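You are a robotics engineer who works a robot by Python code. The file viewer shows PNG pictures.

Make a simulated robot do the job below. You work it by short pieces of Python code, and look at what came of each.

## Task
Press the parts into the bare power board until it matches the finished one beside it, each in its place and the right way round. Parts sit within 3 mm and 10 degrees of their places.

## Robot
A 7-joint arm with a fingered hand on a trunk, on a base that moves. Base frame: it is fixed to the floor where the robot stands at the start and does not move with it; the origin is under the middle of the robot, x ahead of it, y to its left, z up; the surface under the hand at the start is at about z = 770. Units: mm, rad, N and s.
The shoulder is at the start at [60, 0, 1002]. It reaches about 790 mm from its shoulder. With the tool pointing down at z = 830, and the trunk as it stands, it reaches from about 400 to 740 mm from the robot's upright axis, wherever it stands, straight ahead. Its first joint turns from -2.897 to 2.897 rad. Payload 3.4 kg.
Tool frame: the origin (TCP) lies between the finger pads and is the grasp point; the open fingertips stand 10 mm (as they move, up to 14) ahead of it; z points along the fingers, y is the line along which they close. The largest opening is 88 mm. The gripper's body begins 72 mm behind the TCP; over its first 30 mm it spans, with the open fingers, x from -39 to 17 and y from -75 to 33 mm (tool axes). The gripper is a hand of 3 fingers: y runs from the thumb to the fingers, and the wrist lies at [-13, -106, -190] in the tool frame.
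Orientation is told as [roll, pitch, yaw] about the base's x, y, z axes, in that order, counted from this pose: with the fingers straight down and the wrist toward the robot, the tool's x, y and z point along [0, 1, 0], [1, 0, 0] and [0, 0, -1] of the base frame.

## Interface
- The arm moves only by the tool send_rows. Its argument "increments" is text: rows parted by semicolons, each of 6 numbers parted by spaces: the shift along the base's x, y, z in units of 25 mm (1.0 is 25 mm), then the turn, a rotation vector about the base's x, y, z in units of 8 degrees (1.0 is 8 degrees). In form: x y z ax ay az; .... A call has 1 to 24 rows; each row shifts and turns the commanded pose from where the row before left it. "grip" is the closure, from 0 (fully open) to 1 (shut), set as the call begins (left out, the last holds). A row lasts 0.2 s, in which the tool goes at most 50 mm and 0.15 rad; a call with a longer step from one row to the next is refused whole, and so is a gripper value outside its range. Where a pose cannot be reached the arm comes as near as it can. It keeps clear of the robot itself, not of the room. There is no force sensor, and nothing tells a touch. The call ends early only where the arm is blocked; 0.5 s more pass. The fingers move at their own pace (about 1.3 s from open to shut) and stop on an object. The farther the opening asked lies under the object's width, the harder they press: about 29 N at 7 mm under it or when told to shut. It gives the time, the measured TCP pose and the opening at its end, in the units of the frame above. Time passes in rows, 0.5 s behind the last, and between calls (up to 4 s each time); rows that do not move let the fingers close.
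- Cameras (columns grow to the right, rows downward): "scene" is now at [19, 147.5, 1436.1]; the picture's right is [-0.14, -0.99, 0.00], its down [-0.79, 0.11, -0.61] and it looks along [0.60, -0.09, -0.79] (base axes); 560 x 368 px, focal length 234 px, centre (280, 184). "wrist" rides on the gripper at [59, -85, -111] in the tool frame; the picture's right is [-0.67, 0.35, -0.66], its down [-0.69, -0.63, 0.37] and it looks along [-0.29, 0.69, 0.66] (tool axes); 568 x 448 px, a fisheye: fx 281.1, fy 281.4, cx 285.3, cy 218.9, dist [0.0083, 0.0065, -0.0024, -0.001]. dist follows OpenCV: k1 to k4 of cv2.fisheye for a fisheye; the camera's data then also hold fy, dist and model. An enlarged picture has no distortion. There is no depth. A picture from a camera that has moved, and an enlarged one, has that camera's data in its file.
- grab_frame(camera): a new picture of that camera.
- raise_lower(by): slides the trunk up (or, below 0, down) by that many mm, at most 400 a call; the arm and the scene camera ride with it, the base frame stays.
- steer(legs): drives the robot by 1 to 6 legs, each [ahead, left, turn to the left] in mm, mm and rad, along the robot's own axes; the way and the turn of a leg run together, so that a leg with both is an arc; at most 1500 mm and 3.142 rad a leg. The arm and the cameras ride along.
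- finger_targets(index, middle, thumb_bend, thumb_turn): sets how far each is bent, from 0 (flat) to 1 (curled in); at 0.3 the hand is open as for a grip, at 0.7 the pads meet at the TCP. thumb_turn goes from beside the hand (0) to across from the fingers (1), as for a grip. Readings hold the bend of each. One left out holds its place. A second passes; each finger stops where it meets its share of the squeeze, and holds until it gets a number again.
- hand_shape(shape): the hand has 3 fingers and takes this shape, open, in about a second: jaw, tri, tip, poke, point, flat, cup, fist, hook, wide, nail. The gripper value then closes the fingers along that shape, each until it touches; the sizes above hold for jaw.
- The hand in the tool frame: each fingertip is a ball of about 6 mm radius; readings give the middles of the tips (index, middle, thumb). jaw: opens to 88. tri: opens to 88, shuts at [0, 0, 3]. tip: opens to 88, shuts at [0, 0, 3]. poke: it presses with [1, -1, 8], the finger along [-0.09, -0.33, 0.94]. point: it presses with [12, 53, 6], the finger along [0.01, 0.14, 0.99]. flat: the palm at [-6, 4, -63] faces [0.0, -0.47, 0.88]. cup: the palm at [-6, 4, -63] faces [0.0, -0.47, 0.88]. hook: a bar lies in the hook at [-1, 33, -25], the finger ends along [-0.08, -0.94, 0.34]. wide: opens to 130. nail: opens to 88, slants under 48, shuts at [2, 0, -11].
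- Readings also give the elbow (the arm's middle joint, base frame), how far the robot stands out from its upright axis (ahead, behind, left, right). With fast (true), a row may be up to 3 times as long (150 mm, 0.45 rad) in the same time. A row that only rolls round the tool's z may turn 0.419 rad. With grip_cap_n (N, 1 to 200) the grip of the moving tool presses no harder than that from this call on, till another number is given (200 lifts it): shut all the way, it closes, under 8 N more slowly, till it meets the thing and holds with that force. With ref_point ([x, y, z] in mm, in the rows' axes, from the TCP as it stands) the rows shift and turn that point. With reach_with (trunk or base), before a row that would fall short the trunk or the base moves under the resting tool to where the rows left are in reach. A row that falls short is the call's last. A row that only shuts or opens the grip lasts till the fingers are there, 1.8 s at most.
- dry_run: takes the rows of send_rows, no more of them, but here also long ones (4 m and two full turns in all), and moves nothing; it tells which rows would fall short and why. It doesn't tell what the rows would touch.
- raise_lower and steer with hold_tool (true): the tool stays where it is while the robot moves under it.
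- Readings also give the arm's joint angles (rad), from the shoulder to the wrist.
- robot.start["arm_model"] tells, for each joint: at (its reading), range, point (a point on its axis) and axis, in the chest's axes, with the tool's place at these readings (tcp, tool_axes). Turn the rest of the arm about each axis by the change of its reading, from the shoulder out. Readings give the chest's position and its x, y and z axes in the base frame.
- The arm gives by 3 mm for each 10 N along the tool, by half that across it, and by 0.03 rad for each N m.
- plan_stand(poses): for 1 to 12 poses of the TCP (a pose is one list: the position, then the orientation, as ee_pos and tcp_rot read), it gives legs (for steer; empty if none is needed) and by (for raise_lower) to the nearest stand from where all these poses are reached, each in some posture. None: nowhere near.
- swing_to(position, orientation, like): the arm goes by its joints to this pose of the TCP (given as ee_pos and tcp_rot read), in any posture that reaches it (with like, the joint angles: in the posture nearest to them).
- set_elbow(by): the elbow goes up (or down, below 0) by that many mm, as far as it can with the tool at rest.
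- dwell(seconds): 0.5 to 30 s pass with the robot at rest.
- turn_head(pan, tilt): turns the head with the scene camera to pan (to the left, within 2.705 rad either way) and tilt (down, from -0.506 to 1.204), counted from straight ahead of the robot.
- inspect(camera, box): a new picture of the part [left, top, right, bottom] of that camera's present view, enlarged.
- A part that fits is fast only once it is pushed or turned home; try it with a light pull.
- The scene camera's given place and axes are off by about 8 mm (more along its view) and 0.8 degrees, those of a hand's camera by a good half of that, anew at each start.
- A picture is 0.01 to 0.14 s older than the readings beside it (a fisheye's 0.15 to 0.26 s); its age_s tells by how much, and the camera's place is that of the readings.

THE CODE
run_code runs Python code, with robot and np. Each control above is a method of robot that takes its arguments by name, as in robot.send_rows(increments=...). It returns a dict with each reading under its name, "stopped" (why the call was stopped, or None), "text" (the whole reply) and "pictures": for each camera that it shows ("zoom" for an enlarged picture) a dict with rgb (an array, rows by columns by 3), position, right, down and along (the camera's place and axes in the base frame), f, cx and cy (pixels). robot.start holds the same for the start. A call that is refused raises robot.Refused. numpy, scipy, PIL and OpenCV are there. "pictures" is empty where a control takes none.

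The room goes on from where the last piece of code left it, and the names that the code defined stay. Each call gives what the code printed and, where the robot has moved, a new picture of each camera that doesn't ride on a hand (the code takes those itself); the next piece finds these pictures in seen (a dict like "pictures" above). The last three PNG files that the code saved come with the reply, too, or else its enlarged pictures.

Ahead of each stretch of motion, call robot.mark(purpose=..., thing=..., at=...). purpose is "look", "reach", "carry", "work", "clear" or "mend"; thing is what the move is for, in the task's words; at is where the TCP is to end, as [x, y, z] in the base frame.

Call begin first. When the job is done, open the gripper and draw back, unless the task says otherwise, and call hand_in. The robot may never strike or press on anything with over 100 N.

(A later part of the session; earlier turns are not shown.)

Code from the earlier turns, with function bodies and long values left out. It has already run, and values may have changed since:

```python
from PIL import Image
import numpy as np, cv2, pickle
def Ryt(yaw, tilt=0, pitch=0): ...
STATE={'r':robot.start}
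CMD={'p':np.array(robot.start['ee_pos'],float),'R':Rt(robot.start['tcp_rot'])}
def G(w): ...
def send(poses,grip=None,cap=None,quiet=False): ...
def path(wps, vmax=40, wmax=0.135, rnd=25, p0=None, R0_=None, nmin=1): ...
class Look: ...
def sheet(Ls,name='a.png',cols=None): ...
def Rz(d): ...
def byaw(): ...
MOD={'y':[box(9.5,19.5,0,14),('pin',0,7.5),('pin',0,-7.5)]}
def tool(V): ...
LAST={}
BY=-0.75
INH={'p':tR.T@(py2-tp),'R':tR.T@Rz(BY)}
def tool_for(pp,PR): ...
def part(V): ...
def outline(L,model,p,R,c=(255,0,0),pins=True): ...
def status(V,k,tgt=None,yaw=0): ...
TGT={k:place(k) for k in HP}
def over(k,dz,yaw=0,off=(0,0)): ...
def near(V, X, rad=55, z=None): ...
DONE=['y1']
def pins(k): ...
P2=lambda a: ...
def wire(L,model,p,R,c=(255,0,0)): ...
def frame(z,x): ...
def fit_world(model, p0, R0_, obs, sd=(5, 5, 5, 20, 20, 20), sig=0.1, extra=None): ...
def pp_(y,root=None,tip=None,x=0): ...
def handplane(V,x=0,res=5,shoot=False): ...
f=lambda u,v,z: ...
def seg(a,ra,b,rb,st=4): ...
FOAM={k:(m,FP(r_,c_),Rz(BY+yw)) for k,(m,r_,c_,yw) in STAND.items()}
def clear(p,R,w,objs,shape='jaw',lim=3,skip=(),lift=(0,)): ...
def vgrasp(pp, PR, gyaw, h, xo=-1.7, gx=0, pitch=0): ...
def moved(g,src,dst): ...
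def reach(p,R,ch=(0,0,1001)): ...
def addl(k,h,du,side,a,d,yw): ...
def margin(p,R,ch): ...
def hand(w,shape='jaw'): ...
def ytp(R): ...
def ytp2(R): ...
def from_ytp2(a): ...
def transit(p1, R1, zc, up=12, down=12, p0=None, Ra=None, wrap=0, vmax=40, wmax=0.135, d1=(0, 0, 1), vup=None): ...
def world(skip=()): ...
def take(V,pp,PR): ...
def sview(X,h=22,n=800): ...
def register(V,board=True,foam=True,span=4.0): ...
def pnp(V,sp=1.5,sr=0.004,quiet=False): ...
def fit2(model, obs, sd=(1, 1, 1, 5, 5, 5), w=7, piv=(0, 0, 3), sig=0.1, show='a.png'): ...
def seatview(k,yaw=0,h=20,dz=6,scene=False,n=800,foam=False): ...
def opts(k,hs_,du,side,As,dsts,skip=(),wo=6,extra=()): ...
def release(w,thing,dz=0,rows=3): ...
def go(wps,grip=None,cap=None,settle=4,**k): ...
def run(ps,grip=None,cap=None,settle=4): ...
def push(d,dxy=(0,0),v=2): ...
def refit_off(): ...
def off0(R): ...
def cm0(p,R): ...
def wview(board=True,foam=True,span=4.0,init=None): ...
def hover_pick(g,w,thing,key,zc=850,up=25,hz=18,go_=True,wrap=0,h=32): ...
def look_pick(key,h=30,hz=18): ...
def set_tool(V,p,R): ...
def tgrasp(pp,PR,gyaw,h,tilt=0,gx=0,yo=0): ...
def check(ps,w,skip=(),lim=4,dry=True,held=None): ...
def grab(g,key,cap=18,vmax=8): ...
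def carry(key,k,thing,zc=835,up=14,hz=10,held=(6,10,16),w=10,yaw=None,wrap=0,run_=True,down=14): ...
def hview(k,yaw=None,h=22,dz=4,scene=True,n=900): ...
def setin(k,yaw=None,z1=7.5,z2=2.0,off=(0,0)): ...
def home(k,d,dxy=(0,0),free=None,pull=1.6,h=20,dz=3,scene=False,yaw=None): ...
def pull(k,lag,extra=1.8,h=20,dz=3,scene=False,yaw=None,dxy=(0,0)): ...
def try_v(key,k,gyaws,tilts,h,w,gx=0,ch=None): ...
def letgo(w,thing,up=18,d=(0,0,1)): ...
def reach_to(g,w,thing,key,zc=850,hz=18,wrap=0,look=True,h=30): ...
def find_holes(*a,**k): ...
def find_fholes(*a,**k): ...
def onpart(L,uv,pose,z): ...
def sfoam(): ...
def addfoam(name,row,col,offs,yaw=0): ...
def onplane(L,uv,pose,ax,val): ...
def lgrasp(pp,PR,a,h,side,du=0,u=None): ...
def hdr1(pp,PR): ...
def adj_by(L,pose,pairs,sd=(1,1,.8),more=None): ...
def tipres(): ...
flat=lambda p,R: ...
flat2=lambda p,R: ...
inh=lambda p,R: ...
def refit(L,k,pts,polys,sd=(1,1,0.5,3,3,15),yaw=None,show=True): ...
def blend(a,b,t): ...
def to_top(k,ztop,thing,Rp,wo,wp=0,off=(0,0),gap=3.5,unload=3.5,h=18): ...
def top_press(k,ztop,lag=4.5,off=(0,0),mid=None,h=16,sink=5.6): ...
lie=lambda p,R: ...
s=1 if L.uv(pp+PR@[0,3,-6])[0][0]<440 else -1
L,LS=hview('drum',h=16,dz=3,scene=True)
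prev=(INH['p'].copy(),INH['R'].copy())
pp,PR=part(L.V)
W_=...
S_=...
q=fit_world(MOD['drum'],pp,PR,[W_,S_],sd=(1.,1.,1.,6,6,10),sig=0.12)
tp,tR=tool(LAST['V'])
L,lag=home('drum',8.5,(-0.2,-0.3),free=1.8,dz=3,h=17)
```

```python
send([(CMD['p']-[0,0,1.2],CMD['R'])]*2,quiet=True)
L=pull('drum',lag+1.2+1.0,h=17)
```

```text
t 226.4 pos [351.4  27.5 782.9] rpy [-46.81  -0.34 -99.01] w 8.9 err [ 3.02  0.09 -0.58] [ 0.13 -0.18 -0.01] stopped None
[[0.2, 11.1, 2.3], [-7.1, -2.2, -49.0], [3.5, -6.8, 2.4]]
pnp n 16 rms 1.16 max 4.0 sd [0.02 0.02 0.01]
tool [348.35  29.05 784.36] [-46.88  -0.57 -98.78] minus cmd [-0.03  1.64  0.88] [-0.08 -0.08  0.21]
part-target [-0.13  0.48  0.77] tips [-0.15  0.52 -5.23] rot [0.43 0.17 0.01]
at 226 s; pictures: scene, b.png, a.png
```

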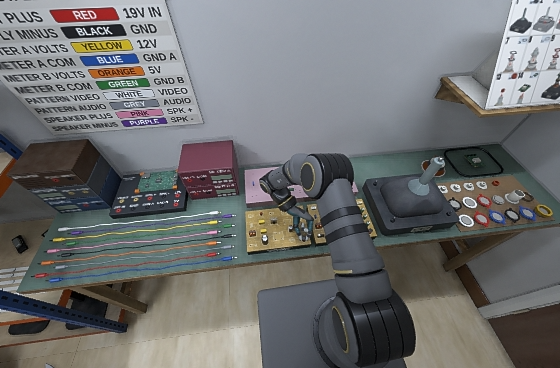

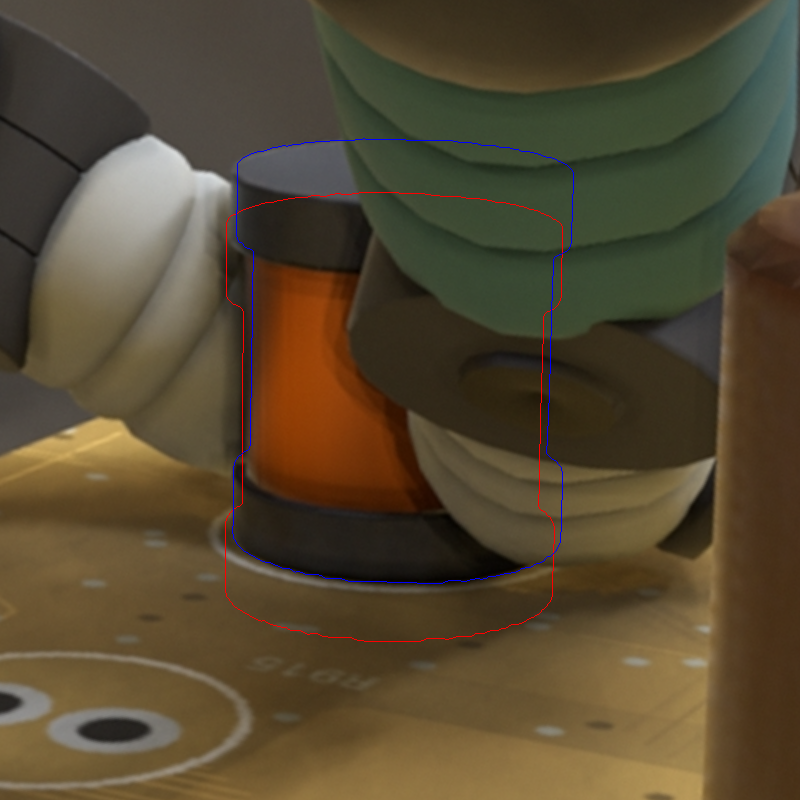

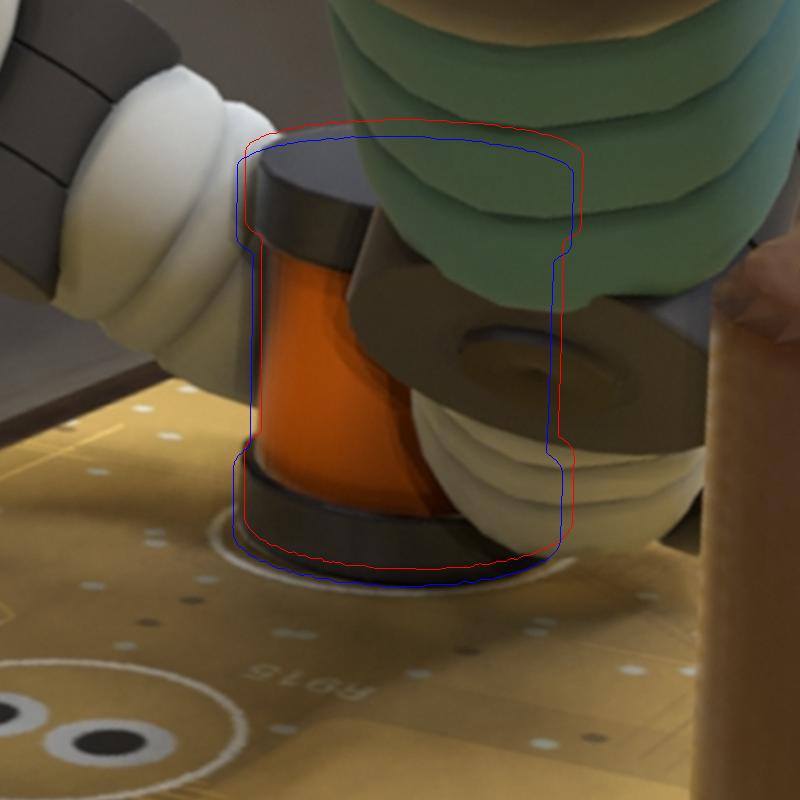

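```python
L,lag=home('drum',8.3,(0,0),free=1.8,dz=3,h=17)
```

```text
t 228.5 pos [351.7  28.  779.4] rpy [-46.93  -0.63 -99.06] w 9.6 err [3.32 0.59 4.22] [-0.14 -0.02 -0.07] stopped None
[[-0.2, 11.5, 2.6], [-7.1, -2.2, -49.0], [0.3, -6.2, 3.0]]
pnp n 16 rms 0.85 max 2.7 sd [0.02 0.02 0.01]
tool [349.21  28.27 780.53] [-46.9   -0.76 -98.9 ] minus cmd [0.83 0.86 5.35] [-0.27 -0.02  0.09]
part-target [ 0.72 -0.34 -3.05] tips [ 0.69 -0.31 -9.05] rot [ 0.24  0.23 -0.1 ]
lag 3.5473062775700557
at 229 s; pictures: scene, a.png
```

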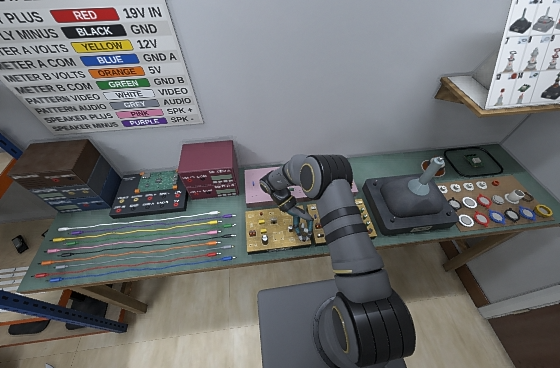

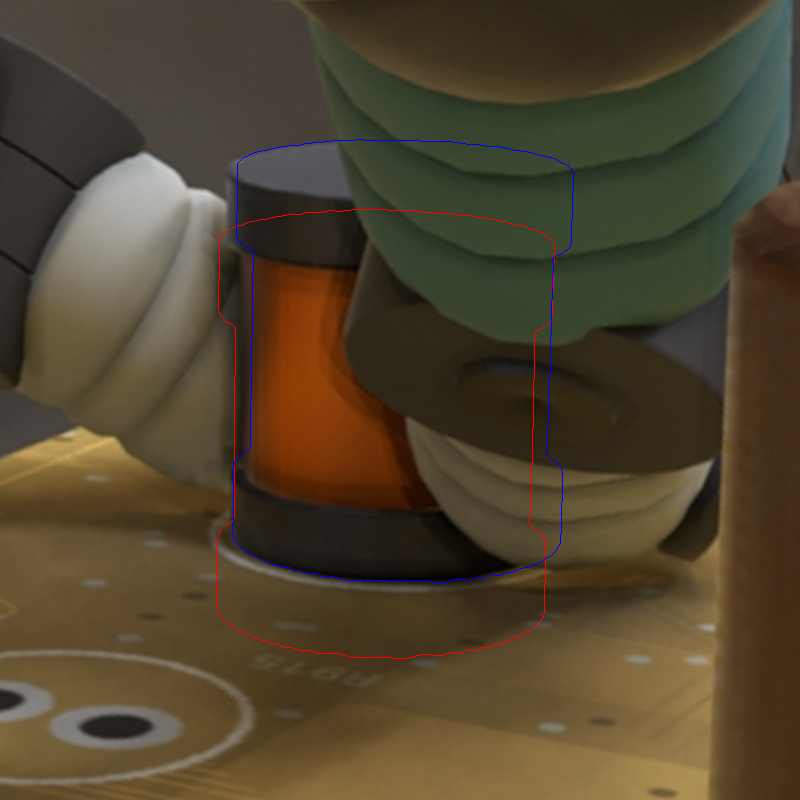

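```python
DONE.append('drum')
try_v('gA','g3',[-120,-90,-60,0,60,90],[0,-20,20],14,12.5)
```

```text
-120 0 pick [-31.   0.   0.] 0 0.78 {'gL': 0.2} | place [-121.    0.    0.] 0 0.58 {}
-120 -20 pick [-31.   0. -20.] 0 1.05 {'gL': -0.0} | place [-121.    0.  -20.] 0 0.77 {}
-120 20 pick [-31.   0.  20.] 0 0.6 {'gL': 0.4} | place [-121.    0.   20.] 0 0.52 {}
-90 0 pick [-1.  0.  0.] 0 0.7 {} | place [-91.   0.   0.] 0 0.46 {}
-90 -20 pick [ -1.   0. -20.] 0 0.77 {} | place [-91.   0. -20.] 0 0.74 {}
-90 20 pick [-1.  0. 20.] 0 0.7 {} | place [-91.   0.  20.] 0 0.25 {}
-60 0 pick [29.  0.  0.] 0 0.78 {} | place [-61.   0.   0.] 0 0.24 {}
-60 -20 pick [ 29.   0. -20.] 0 0.65 {} | place [-61.   0. -20.] 0 0.52 {}
-60 20 pick [29.  0. 20.] 0 0.99 {} | place [-61.   0.  20.] 5 0.05 {}
0 0 pick [89.  0.  0.] 0 0.92 {'gL': 2.3} | place [-1.  0.  0.] 13 0.05 {'Bdrum': -2.7}
0 -20 pick [ 89.   0. -20.] 0 0.96 {'gL': 2.3} | place [ -1.   0. -20.] 0 0.06 {'Bdrum': -2.8}
0 20 pick [89.  0. 20.] 2 0.21 {'gL': 2.3} | place [-1.  0. 20.] 2 0.05 {'Bdrum': -2.9}
60 0 pick [149.   0.   0.] 15 0.18 {'gL': 0.2} | place [59.  0.  0.] 0 0.26 {}
60 -20 pick [149.   0. -20.] 0 0.31 {'gL': 0.3} | place [ 59.  -0. -20.] 2 0.05 {'Bbr1': 1.5}
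60 20 pick [149.   0.  20.] 48 0.09 {'gL': 0.0} | place [59.  0. 20.] 0 0.54 {}
90 0 pick [179.   0.   0.] 25 0.08 {} | place [89.  0.  0.] 0 0.48 {}
90 -20 pick [179.   0. -20.] 22 0.09 {} | place [ 89.   0. -20.] 0 0.24 {}
90 20 pick [179.   0.  20.] 37 0.06 {} | place [89. -0. 20.] 0 0.79 {}
at 229 s; pictures: none, as the robot has not moved
```

```python
def release(w,thing,unload=3,up=20,d=(0,0,1)):
    e=CMD['p']+np.array(d,float)*up+[0,0,unload]; robot.mark(purpose='clear',thing=thing,at=list(e))
    p0=CMD['p']+[0,0,unload]
    send([(p0,CMD['R'])]*3+path([(e,CMD['R'])],vmax=12,p0=p0),grip=G(w),quiet=True)
release(21.5,'drum inductor',unload=3,up=18)
g=tgrasp(*FOAM['gA'][1:],-90,14.5,-22)
L=reach_to(g,21.5,'green capacitor','gA',zc=850,hz=16,h=30)
```

```text
at grasp {}
16 rows; near: {}
every row is in reach
t 234.6 pos [552.4  54.3 807.7] rpy [-21.66  -0.06  -0.57] w 23.6 err [ 3.52 -0.27  0.43] [ 0.34 -0.06  0.18] stopped None
pnp n 32 rms 1.00 max 7.6 sd [0.02 0.03 0.01]
tool [549.48  56.88 808.91] [-21.7   -0.11  -0.53] minus cmd [0.6  2.32 1.64] [ 0.3  -0.11  0.22]
at 235 s; pictures: scene, a.png
```

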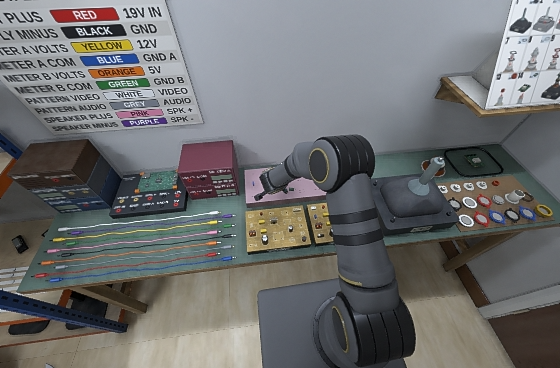

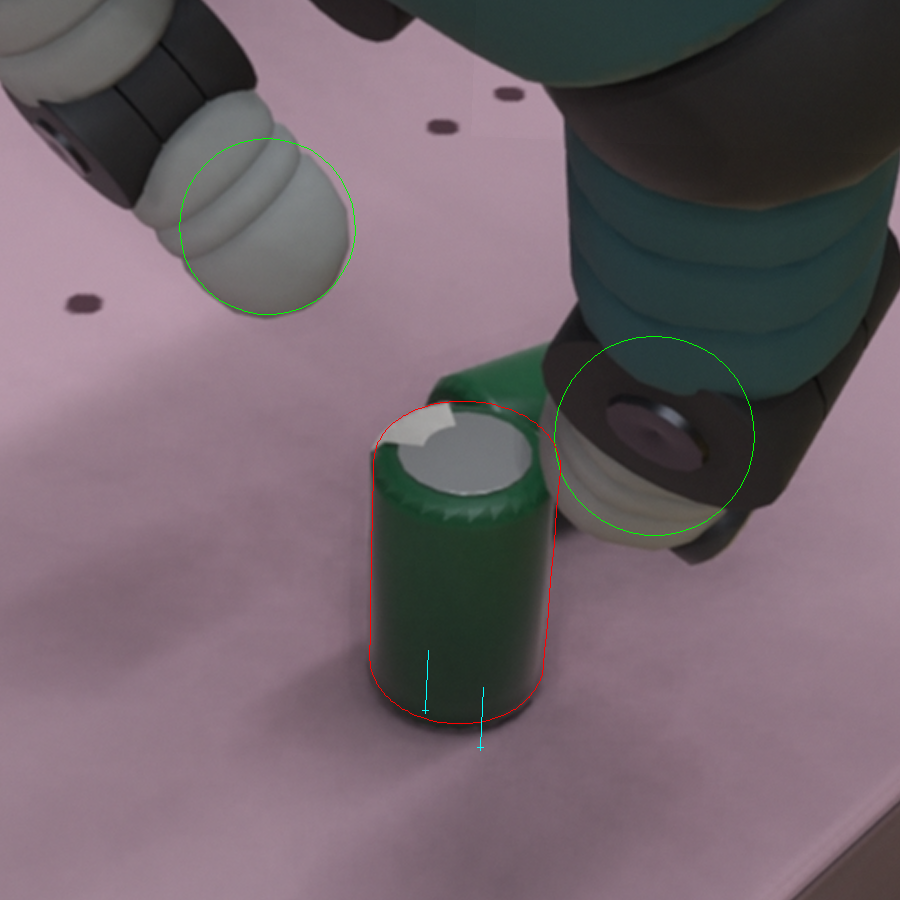

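```python
Lg=grab(g,'gA',cap=21)
print(carry('gA','g3','green capacitor',held=(6.3,6.3,20),w=7,up=16,zc=845,hz=11,down=16,run_=False))
```

```text
t 236.4 pos [548.5  54.2 792.8] rpy [-22.4    0.17  -1.03] w 23.6 err [1.2  0.64 0.34] [-0.1   0.07 -0.06] stopped None
t 238.9 pos [548.9  54.1 792.9] rpy [-22.4    0.06  -1.03] w 9.0 err [1.6  0.54 0.44] [-0.1  -0.05 -0.06] stopped None
[[1.9, 8.1, 2.7], [-6.9, -1.5, -49.1], [-0.4, -9.4, 1.5]] [0.68, 1.0, 0.65, 1.0]
pnp n 29 rms 0.41 max 1.5 sd [0.02 0.02 0.01]
tool [547.38  55.08 794.  ] [-22.22  -0.09  -1.02] minus cmd [0.08 1.53 1.54] [ 0.08 -0.2  -0.05]
in hand [ 6.5   0.48 15.83]
seat [373.36  25.9  789.08] [-91.02  -0.09 -22.22] {}
16 rows; near: {'held-foam': (0, 1.8)}
every row is in reach
False
at 239 s; pictures: scene, c.png
```

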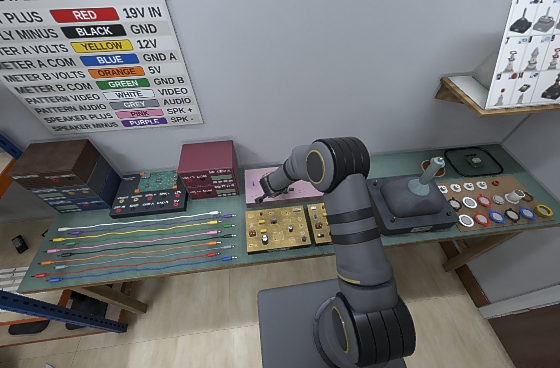

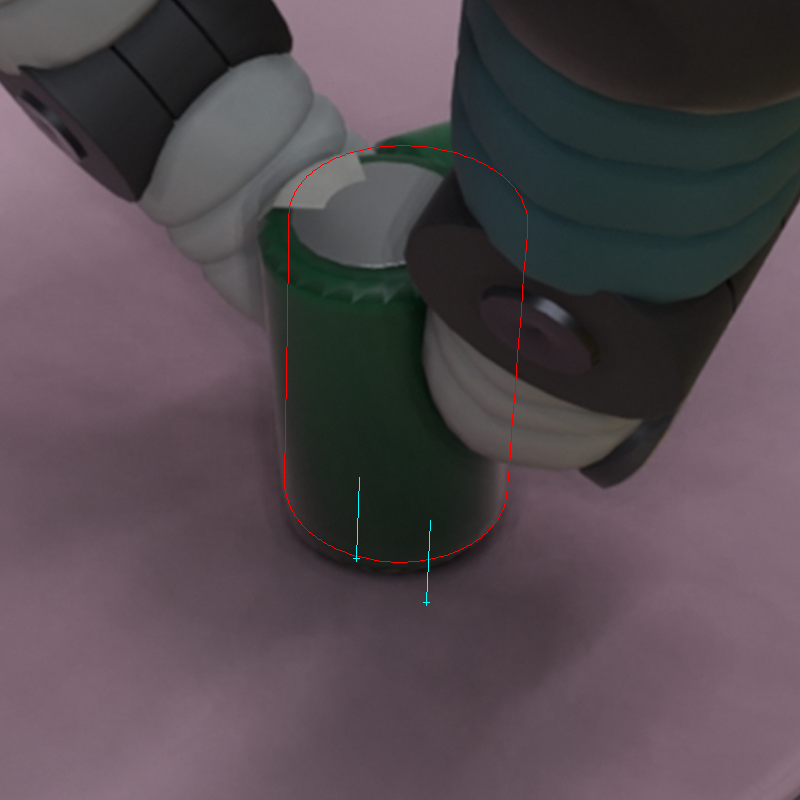

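```python
if carry('gA','g3','green capacitor',held=(6.3,6.3,20),w=7,up=16,zc=845,hz=11,down=16): L,LS=hview('g3',h=20,dz=5,scene=True)
addfoam('gA',0,2,[(0,2.75),(0,-2.75)],90)
```

```text
seat [373.36  25.9  789.08] [-91.02  -0.09 -22.22] {}
16 rows; near: {'held-foam': (0, 1.8)}
every row is in reach
t 243.0 pos [374.6  23.5 798.1] rpy [-22.06  -0.17 -90.99] w 9.1 err [ 0.14 -0.78  0.84] [-0.08 -0.16  0.03] stopped None
[[0.9, 8.1, 2.4], [-6.9, -1.5, -49.1], [-0.4, -9.4, 1.5]]
pnp n 17 rms 0.48 max 1.7 sd [0.07 0.06 0.03]
tool [373.52  25.2  799.14] [-21.96  -0.26 -90.81] minus cmd [-0.95  0.92  1.89] [-0.17 -0.26  0.21]
part-target [ 0.24 -0.76 10.06] tips [ 0.27 -0.77  4.06] rot [-0.17 -0.26  0.21]
pnp n 21 rms 0.14 max 0.3 sd [1.47 1.52 0.43]
at 243 s; pictures: scene, a.png
```

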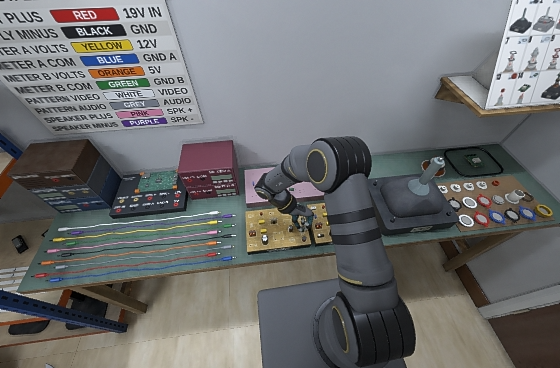

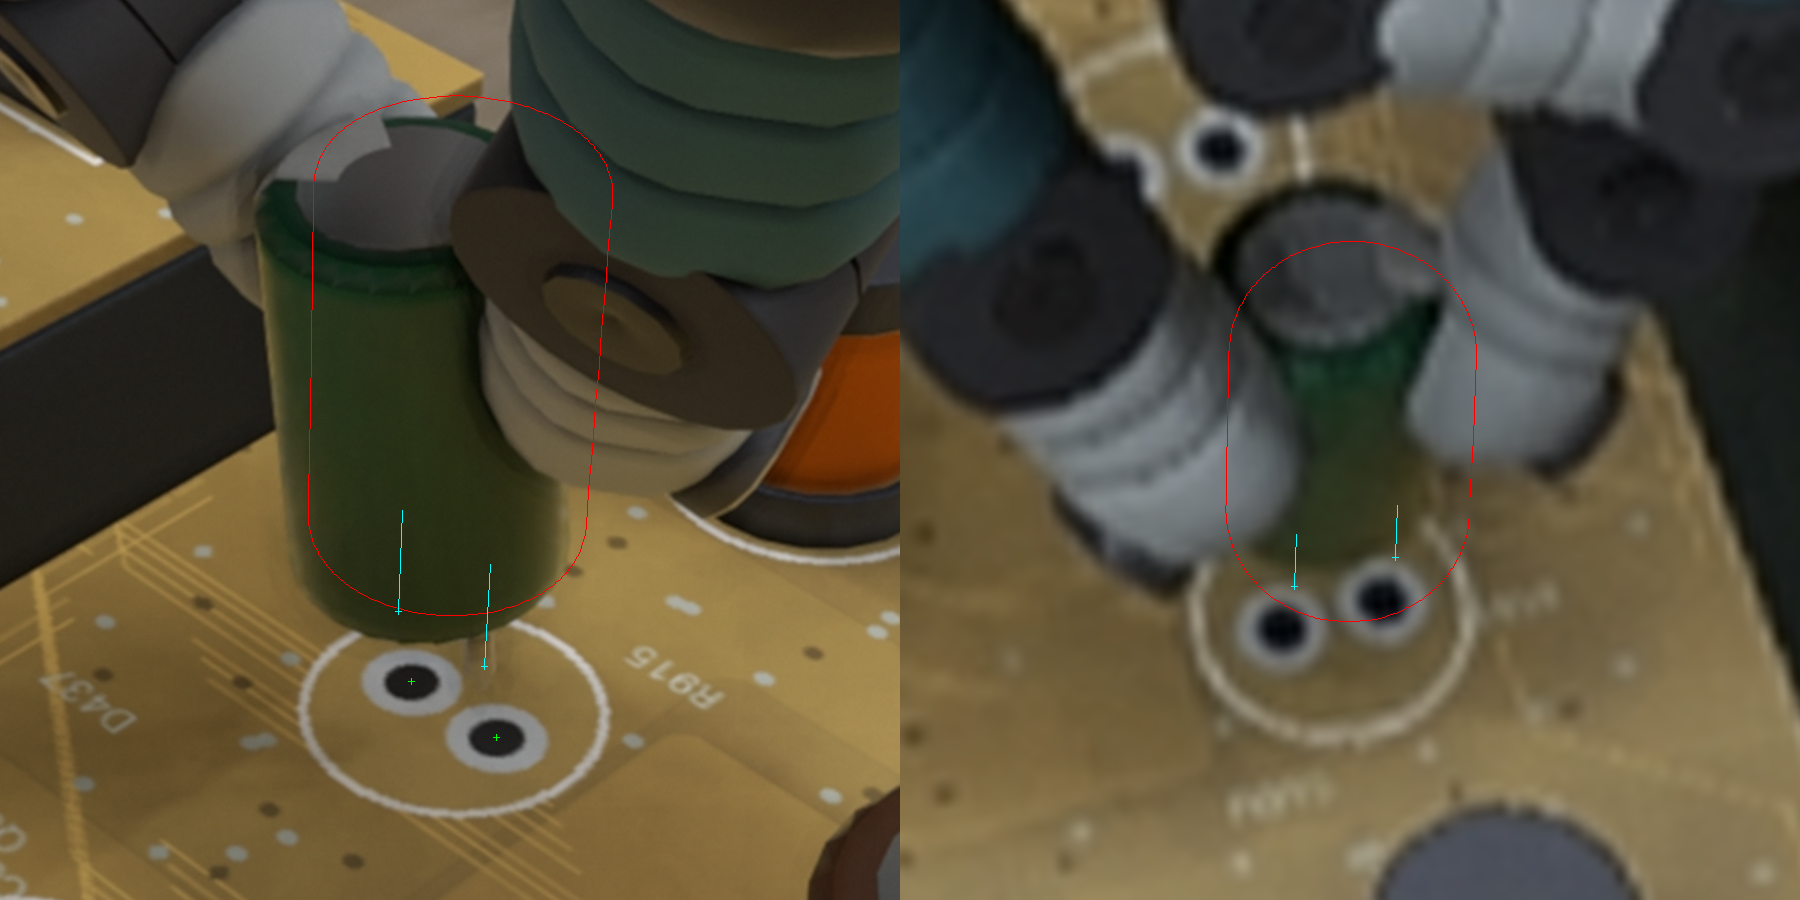

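```python
def gam(L,g=0.7): return Image.fromarray(np.clip(255*(np.array(L.im)/255.)**g,0,255).astype(np.uint8))
L2=Look(L.V,part(L.V)[0]+[1,0,7],h=16,n=1200); gam(L2).save('b.png')
```

```text
at 243 s; pictures: b.png
```

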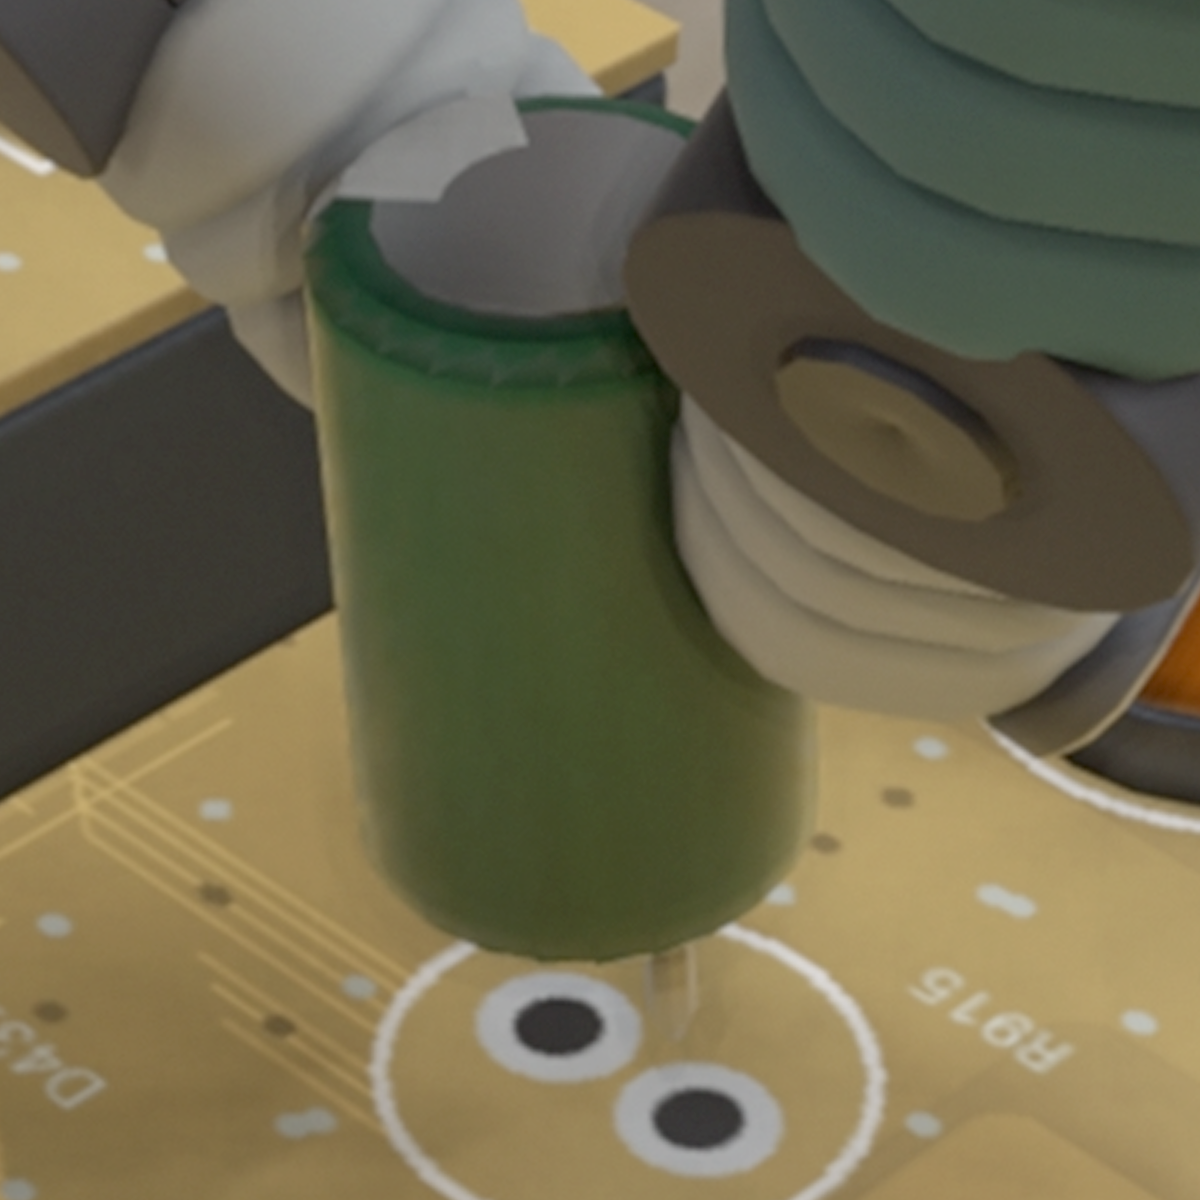

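```python
def backp(L,uv,p,R,z):
    Rc,pc=L.V.pose(); d=Rc@L.B@np.array([(uv[0]-L.n/2)/L.f,(uv[1]-L.n/2)/L.f,1]); o=(pc-p)@R; d=d@R; return o+d*(z-o[2])/d[2]
pp,PR=part(L.V)
W_=(L2,pp_(2.75,tip=(674,1043)),[[(311,330),(358,800)],[(380,880),(440,932),(520,958),(600,961)],[(720,930),(790,875)],[(818,720),(817,790)],[(530,98),(610,97),(690,122)]])
S_=(LS,[],[[(315,250),(340,208),(390,184),(450,182),(510,208)]])
q=fit_world(MOD['g'],pp,PR,[W_,S_],sd=(2,2,1.,8,8,10),sig=0.12)
for uv in [(441,201),(528,145)]: b=backp(L2,uv,*q,20); print(b,np.hypot(*b[:2]),np.degrees(np.arctan2(b[1],b[0])))
take(L.V,*q); status(L.V,'g3')
for l_ in (L,LS): l_.reset(); outline(l_,MOD['g'],*q)
sheet([L,LS])
for t_ in L.V.tips: print(INH['R'].T@(t_-INH['p']))
```

```text
p [375.99  25.91 782.66] z [ 0.06 -0.06  1.  ] y [0.06 1.   0.06] rms 0.30 sd [0.16 0.1  0.1  0.46 0.74 3.39]
[ 1.47 -2.27 20.  ] 2.7023281056724335 -56.97968414595589
[-1.76 -2.53 20.  ] 3.082469382572064 -124.8841893619507
in hand [ 8.45 -0.82 14.37]
part-target [ 2.61  0.52 10.68] tips [2.22 0.9  4.71] rot [ 3.58  3.78 -2.55]
[-3.1  -8.11 14.3 ]
[ 5.04  5.28 64.89]
[-4.77  9.38 14.37]
at 243 s; pictures: a.png
```

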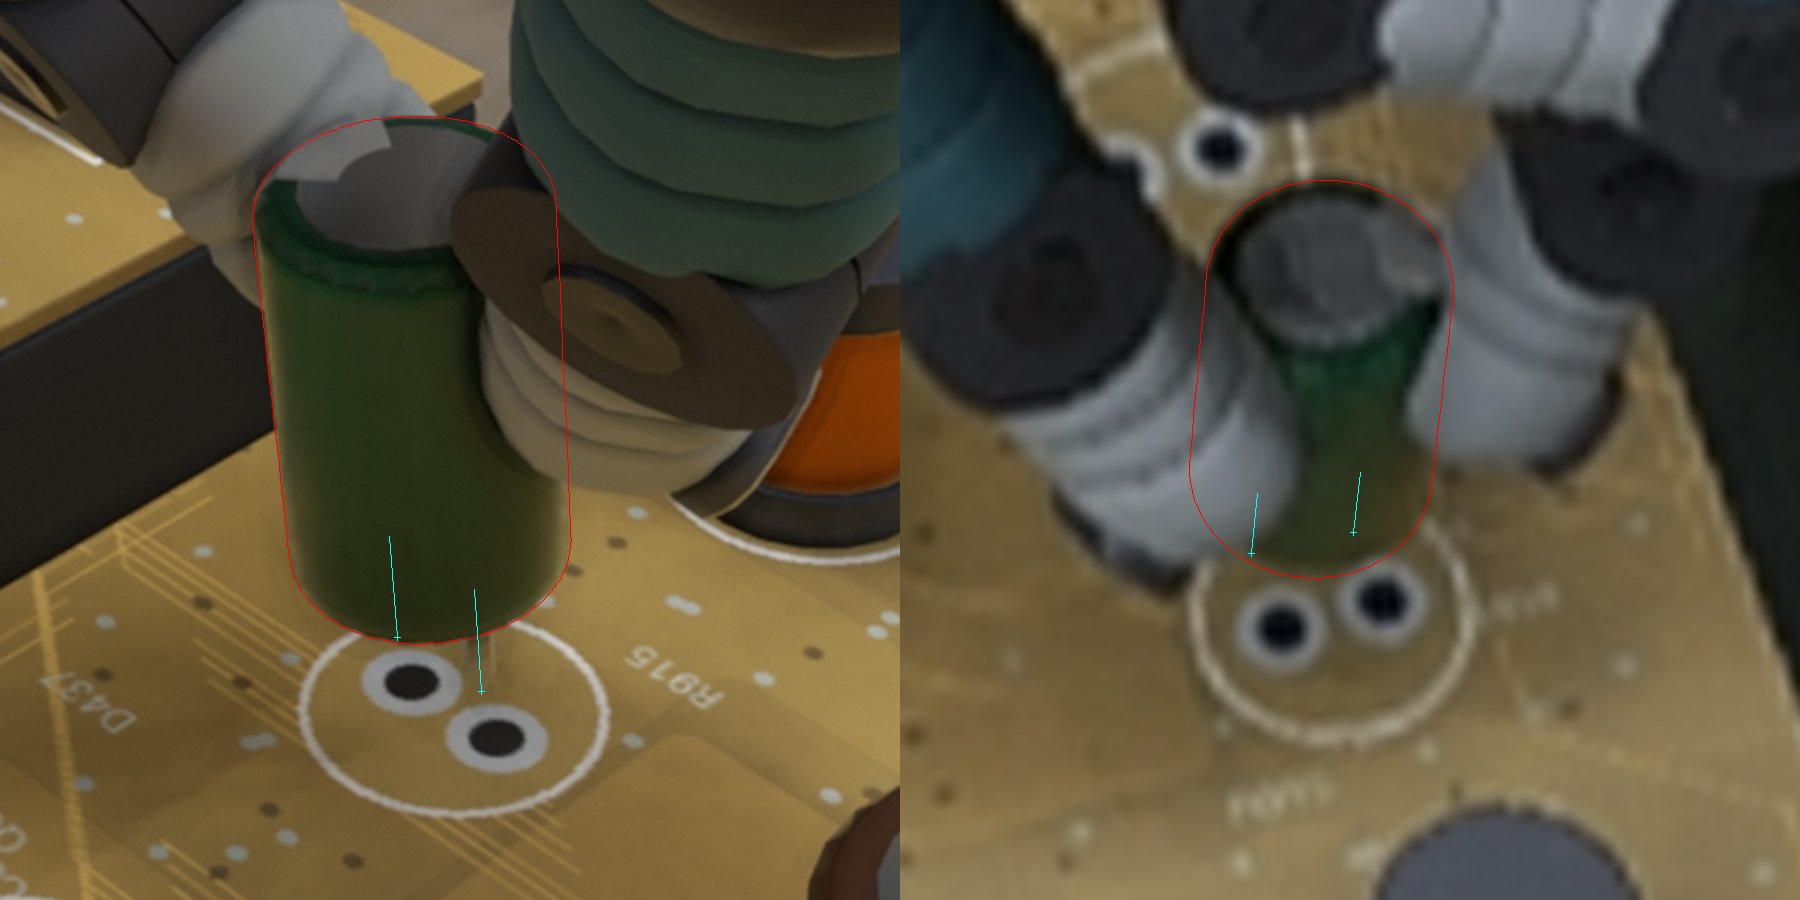

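```python
go([over('g3',8.0)],vmax=3,wmax=0.05); print(STATE['r']['fingertips']); L,LS=hview('g3',h=17,dz=6,scene=True)
```

```text
t 244.7 pos [371.8  25.  795.3] rpy [-18.39  -3.78 -88.46] w 9.1 err [1.02 0.35 0.91] [-0.08 -0.07  0.13] stopped None
[[0.9, 8.1, 2.4], [-6.9, -1.5, -49.1], [-0.4, -9.4, 1.5]]
pnp n 17 rms 0.54 max 1.8 sd [0.06 0.06 0.03]
tool [370.65  25.27 796.47] [-18.37  -3.96 -88.41] minus cmd [-0.13  0.62  2.08] [-0.26 -0.1   0.18]
part-target [ 0.77 -0.33  8.18] tips [ 0.76 -0.34  2.18] rot [-0.1   0.16 -0.03]
pnp n 18 rms 0.27 max 1.1 sd [1.6 1.6 0.5]
at 245 s; pictures: scene, a.png
```

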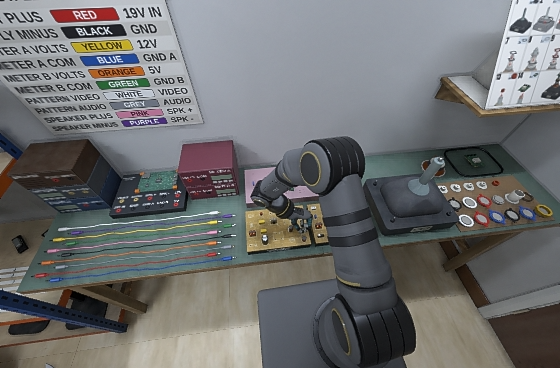

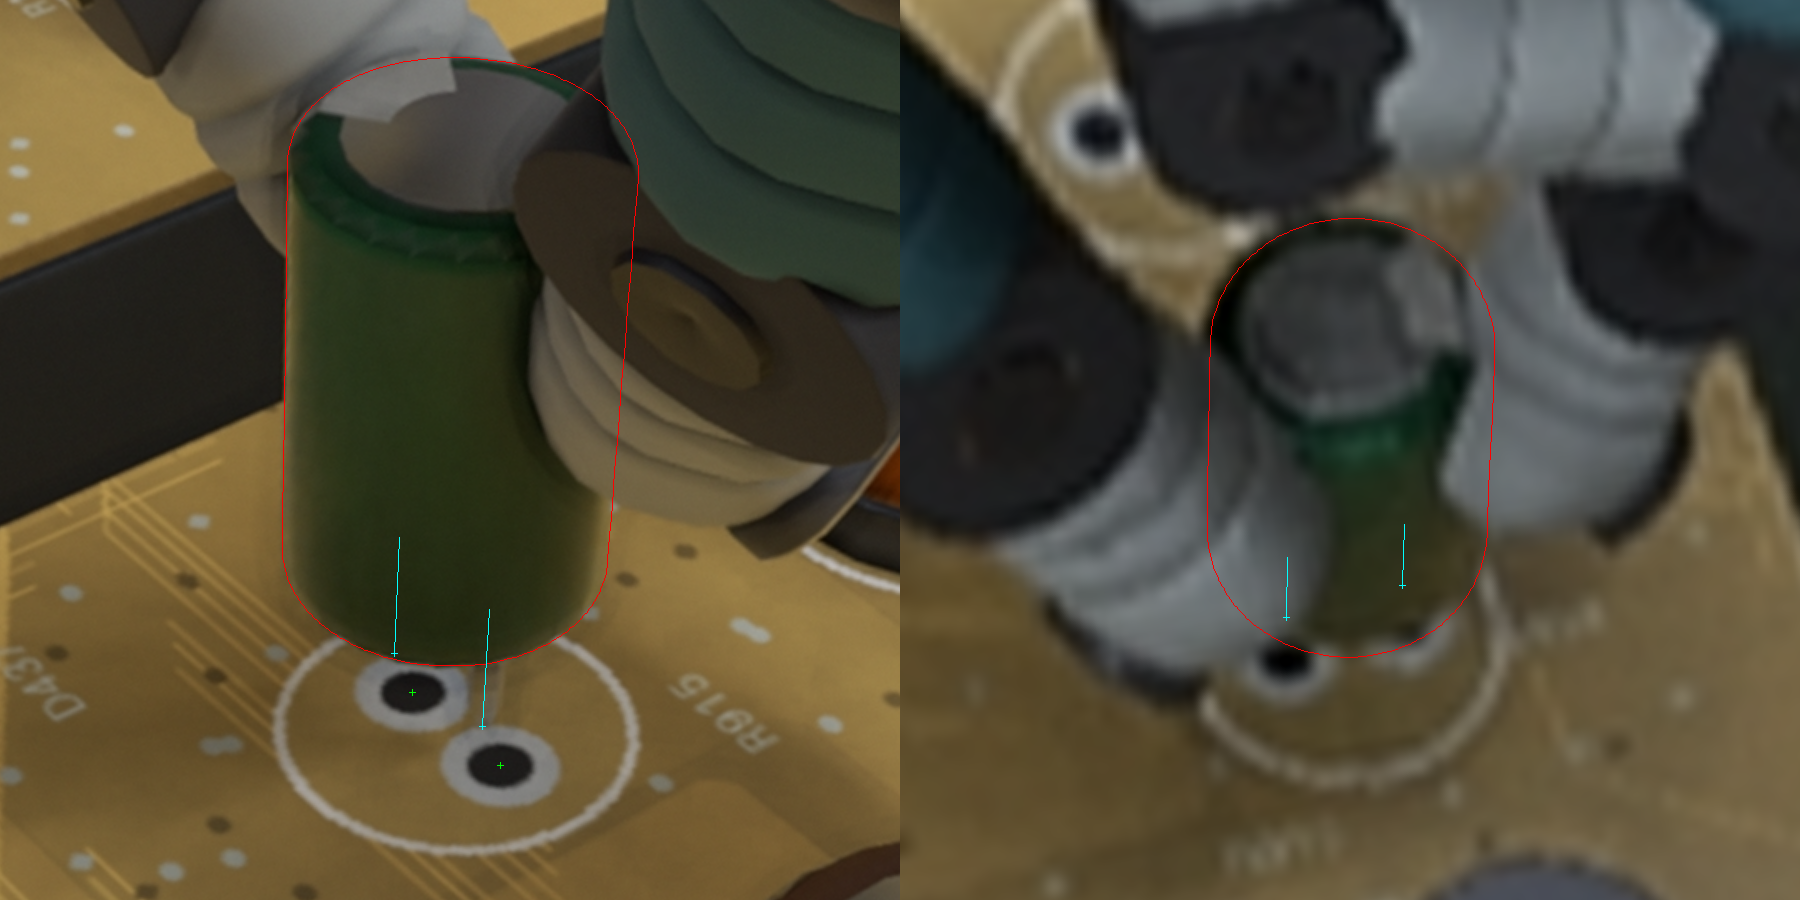

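```python
robot.mark(purpose='work',thing='green capacitor',at=list(tool_for(TGT['g3'],Rz(BY))[0]))
setin('g3',z1=7.0,z2=2.5); L=seatview('g3',dz=5,h=17,n=900,scene=True)
```

```text
t 246.8 pos [372.1  24.4 789.7] rpy [-18.28  -3.78 -88.58] w 9.1 err [ 2.13 -0.55  1.  ] [-0.18 -0.02 -0.01] stopped None
[[0.9, 8.1, 2.4], [-6.9, -1.5, -49.1], [0.8, -8.4, 1.8]]
pnp n 15 rms 0.47 max 1.7 sd [0.06 0.06 0.03]
tool [368.97  25.8  792.18] [-18.32  -3.96 -88.44] minus cmd [-1.    0.85  3.48] [-0.36  0.01  0.13]
part-target [-0.9   0.2   3.89] tips [-0.91  0.19 -2.11] rot [-0.09  0.11 -0.06]
pnp n 14 rms 0.14 max 0.4 sd [1.75 1.78 0.6 ]
at 247 s; pictures: scene, a.png
```

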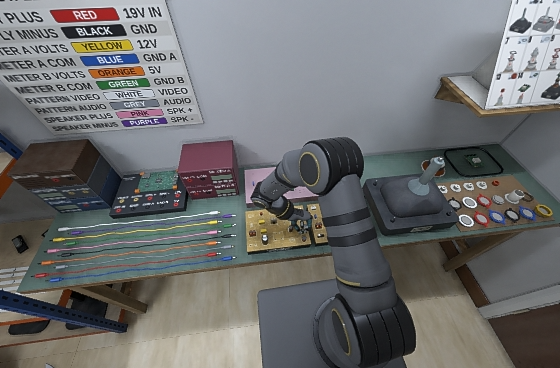

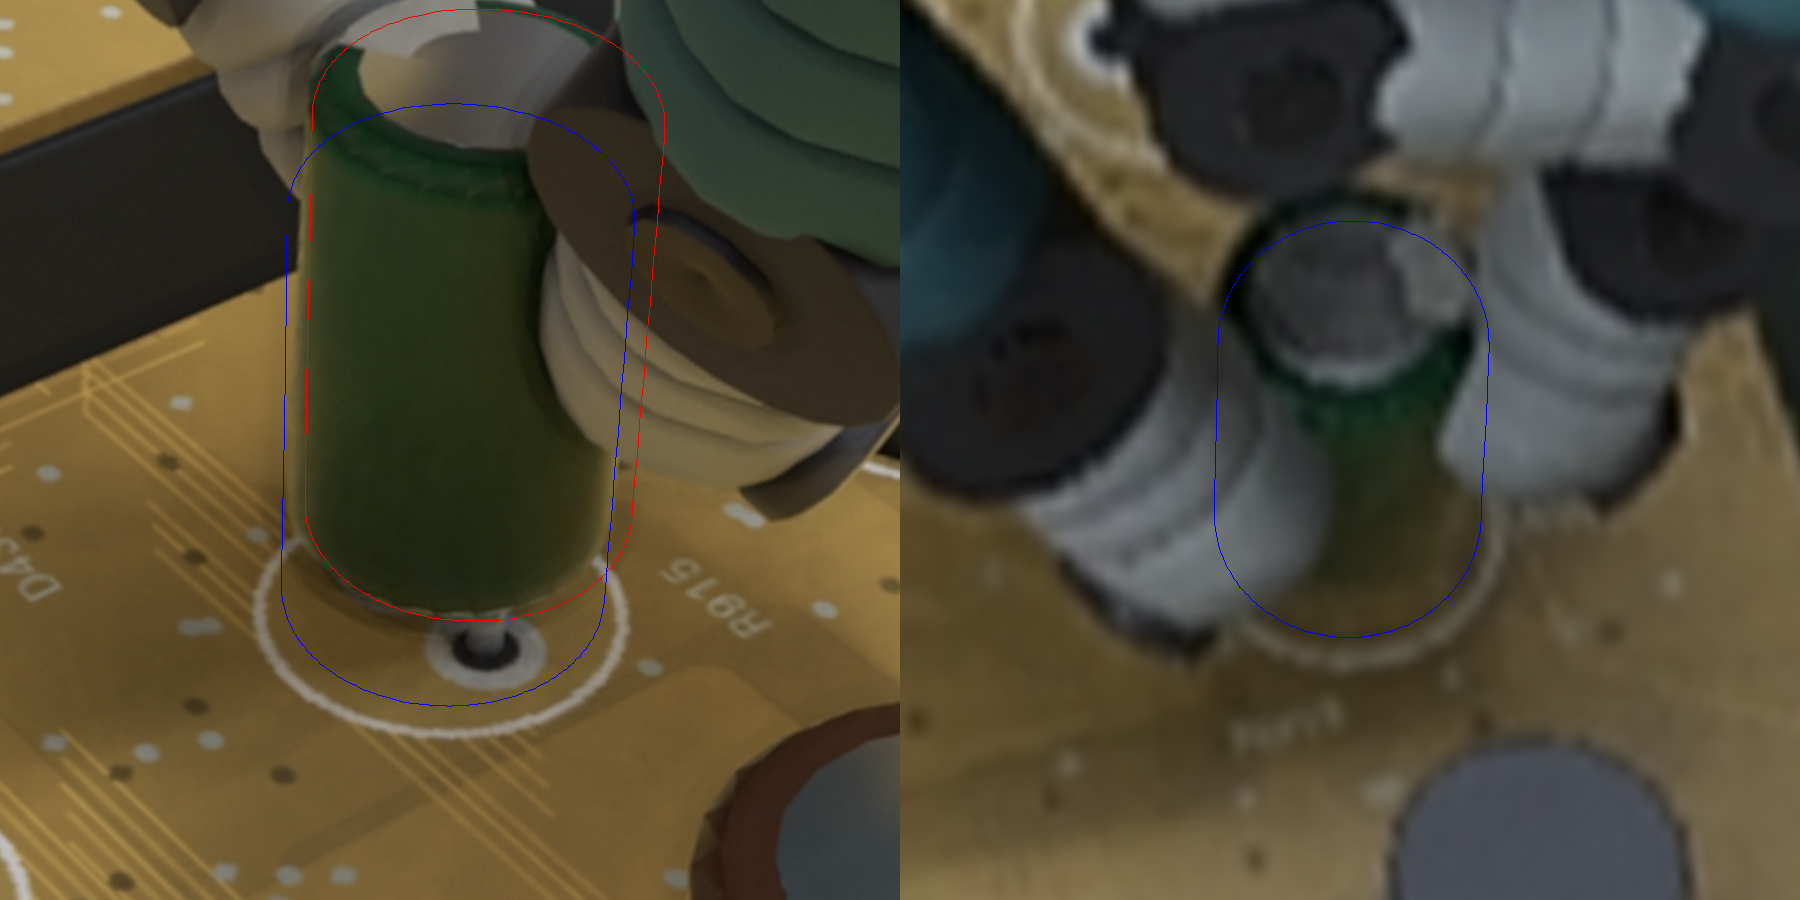

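```python
L,lag=home('g3',7.8,(0.8,-0.3),free=2.1,dz=5,h=18)
```

```text
t 249.4 pos [370.9  23.5 782.3] rpy [-18.39  -3.78 -88.58] w 5.5 err [ 0.13 -1.15  1.4 ] [-0.18  0.09 -0.01] stopped None
[[0.2, 6.7, 2.1], [-7.3, -2.3, -40.1], [-1.7, -1.6, 0.9]]
pnp n 15 rms 0.60 max 2.1 sd [0.05 0.05 0.02]
tool [369.43  25.45 783.69] [-18.4   -3.99 -88.46] minus cmd [-1.33  0.8   2.79] [-0.39  0.09  0.11]
part-target [-0.45 -0.16 -4.6 ] tips [ -0.47  -0.17 -10.6 ] rot [-0.12  0.19 -0.08]
lag 0.685648366140549
at 249 s; pictures: scene, a.png
```

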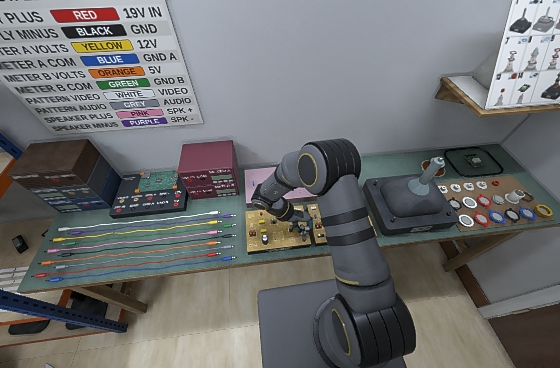

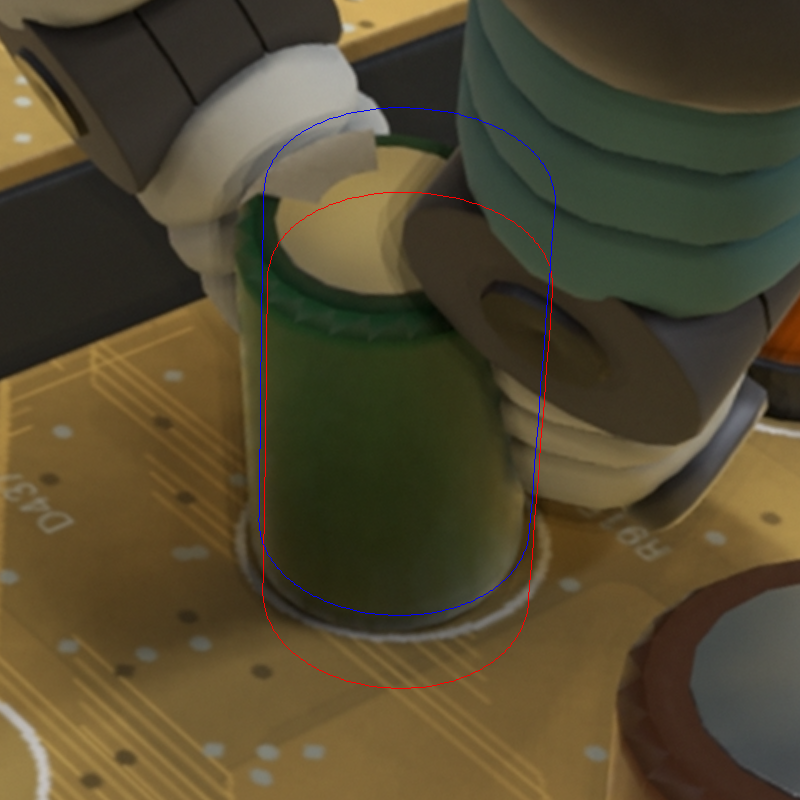

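```python
L,pp=to_top('g3',20,'green capacitor',Rz(BY)@Ryt(-90,-15),22,wp=0,gap=5,unload=0.5,h=22)
```

```text
press pose [373.81  25.39 800.76] {}
t 255.2 pos [375.9  23.8 802.6] rpy [-15.01  -0.29 -90.81] w 0.0 err [ 0.95  0.04 -0.36] [-0.29  0.02 -0.06] stopped None
[[1.6, 2.0, 3.1], [-7.6, -3.2, -46.8], [-0.6, -4.7, 3.8]]
pnp n 15 rms 0.53 max 1.8 sd [0.1  0.08 0.04]
tool [373.94  24.53 804.69] [-15.01  -0.38 -90.67] minus cmd [-1.01  0.76  1.73] [-0.38  0.02  0.08]
at 257 s; pictures: scene, a.png
```

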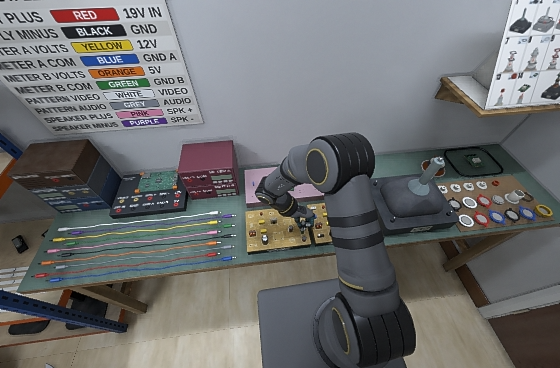

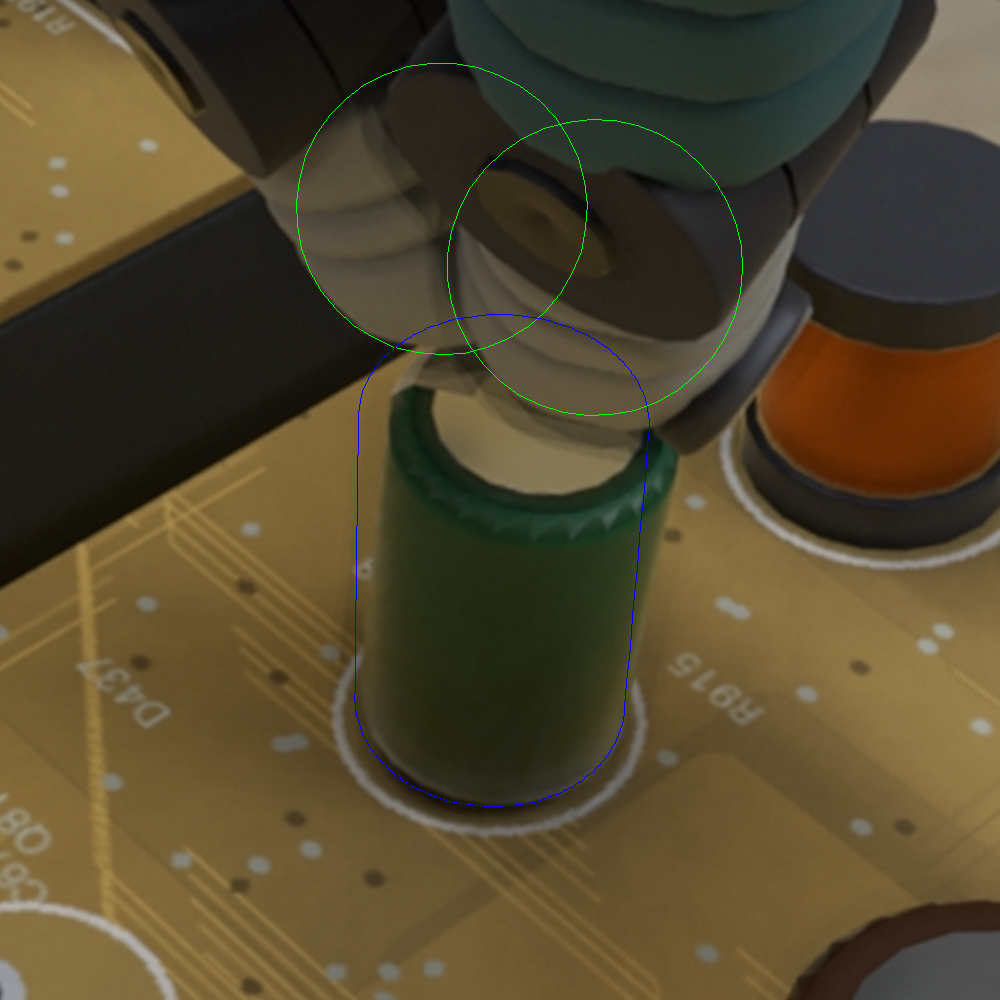

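```python
L=top_press('g3',20,off=(0,0),mid=(0.5,-1.6,3.2),lag=6,h=22)
```

```text
to contact [-0.24 -0.72 -3.88]
t 259.3 pos [378.1  22.6 798.8] rpy [-14.84   0.17 -90.76] w 0.0 err [ 3.39 -0.45  5.72] [ 0.17 -0.16 -0.01] stopped None
[[2.0, 1.9, 2.8], [-7.3, -2.6, -40.1], [-4.3, -5.2, 2.8]]
pnp n 15 rms 0.47 max 1.8 sd [0.09 0.07 0.04]
tool [375.62  24.4  800.64] [-14.77  -0.09 -90.7 ] minus cmd [0.91 1.35 7.56] [-0.09 -0.23  0.05]
at 259 s; pictures: scene, a.png
```

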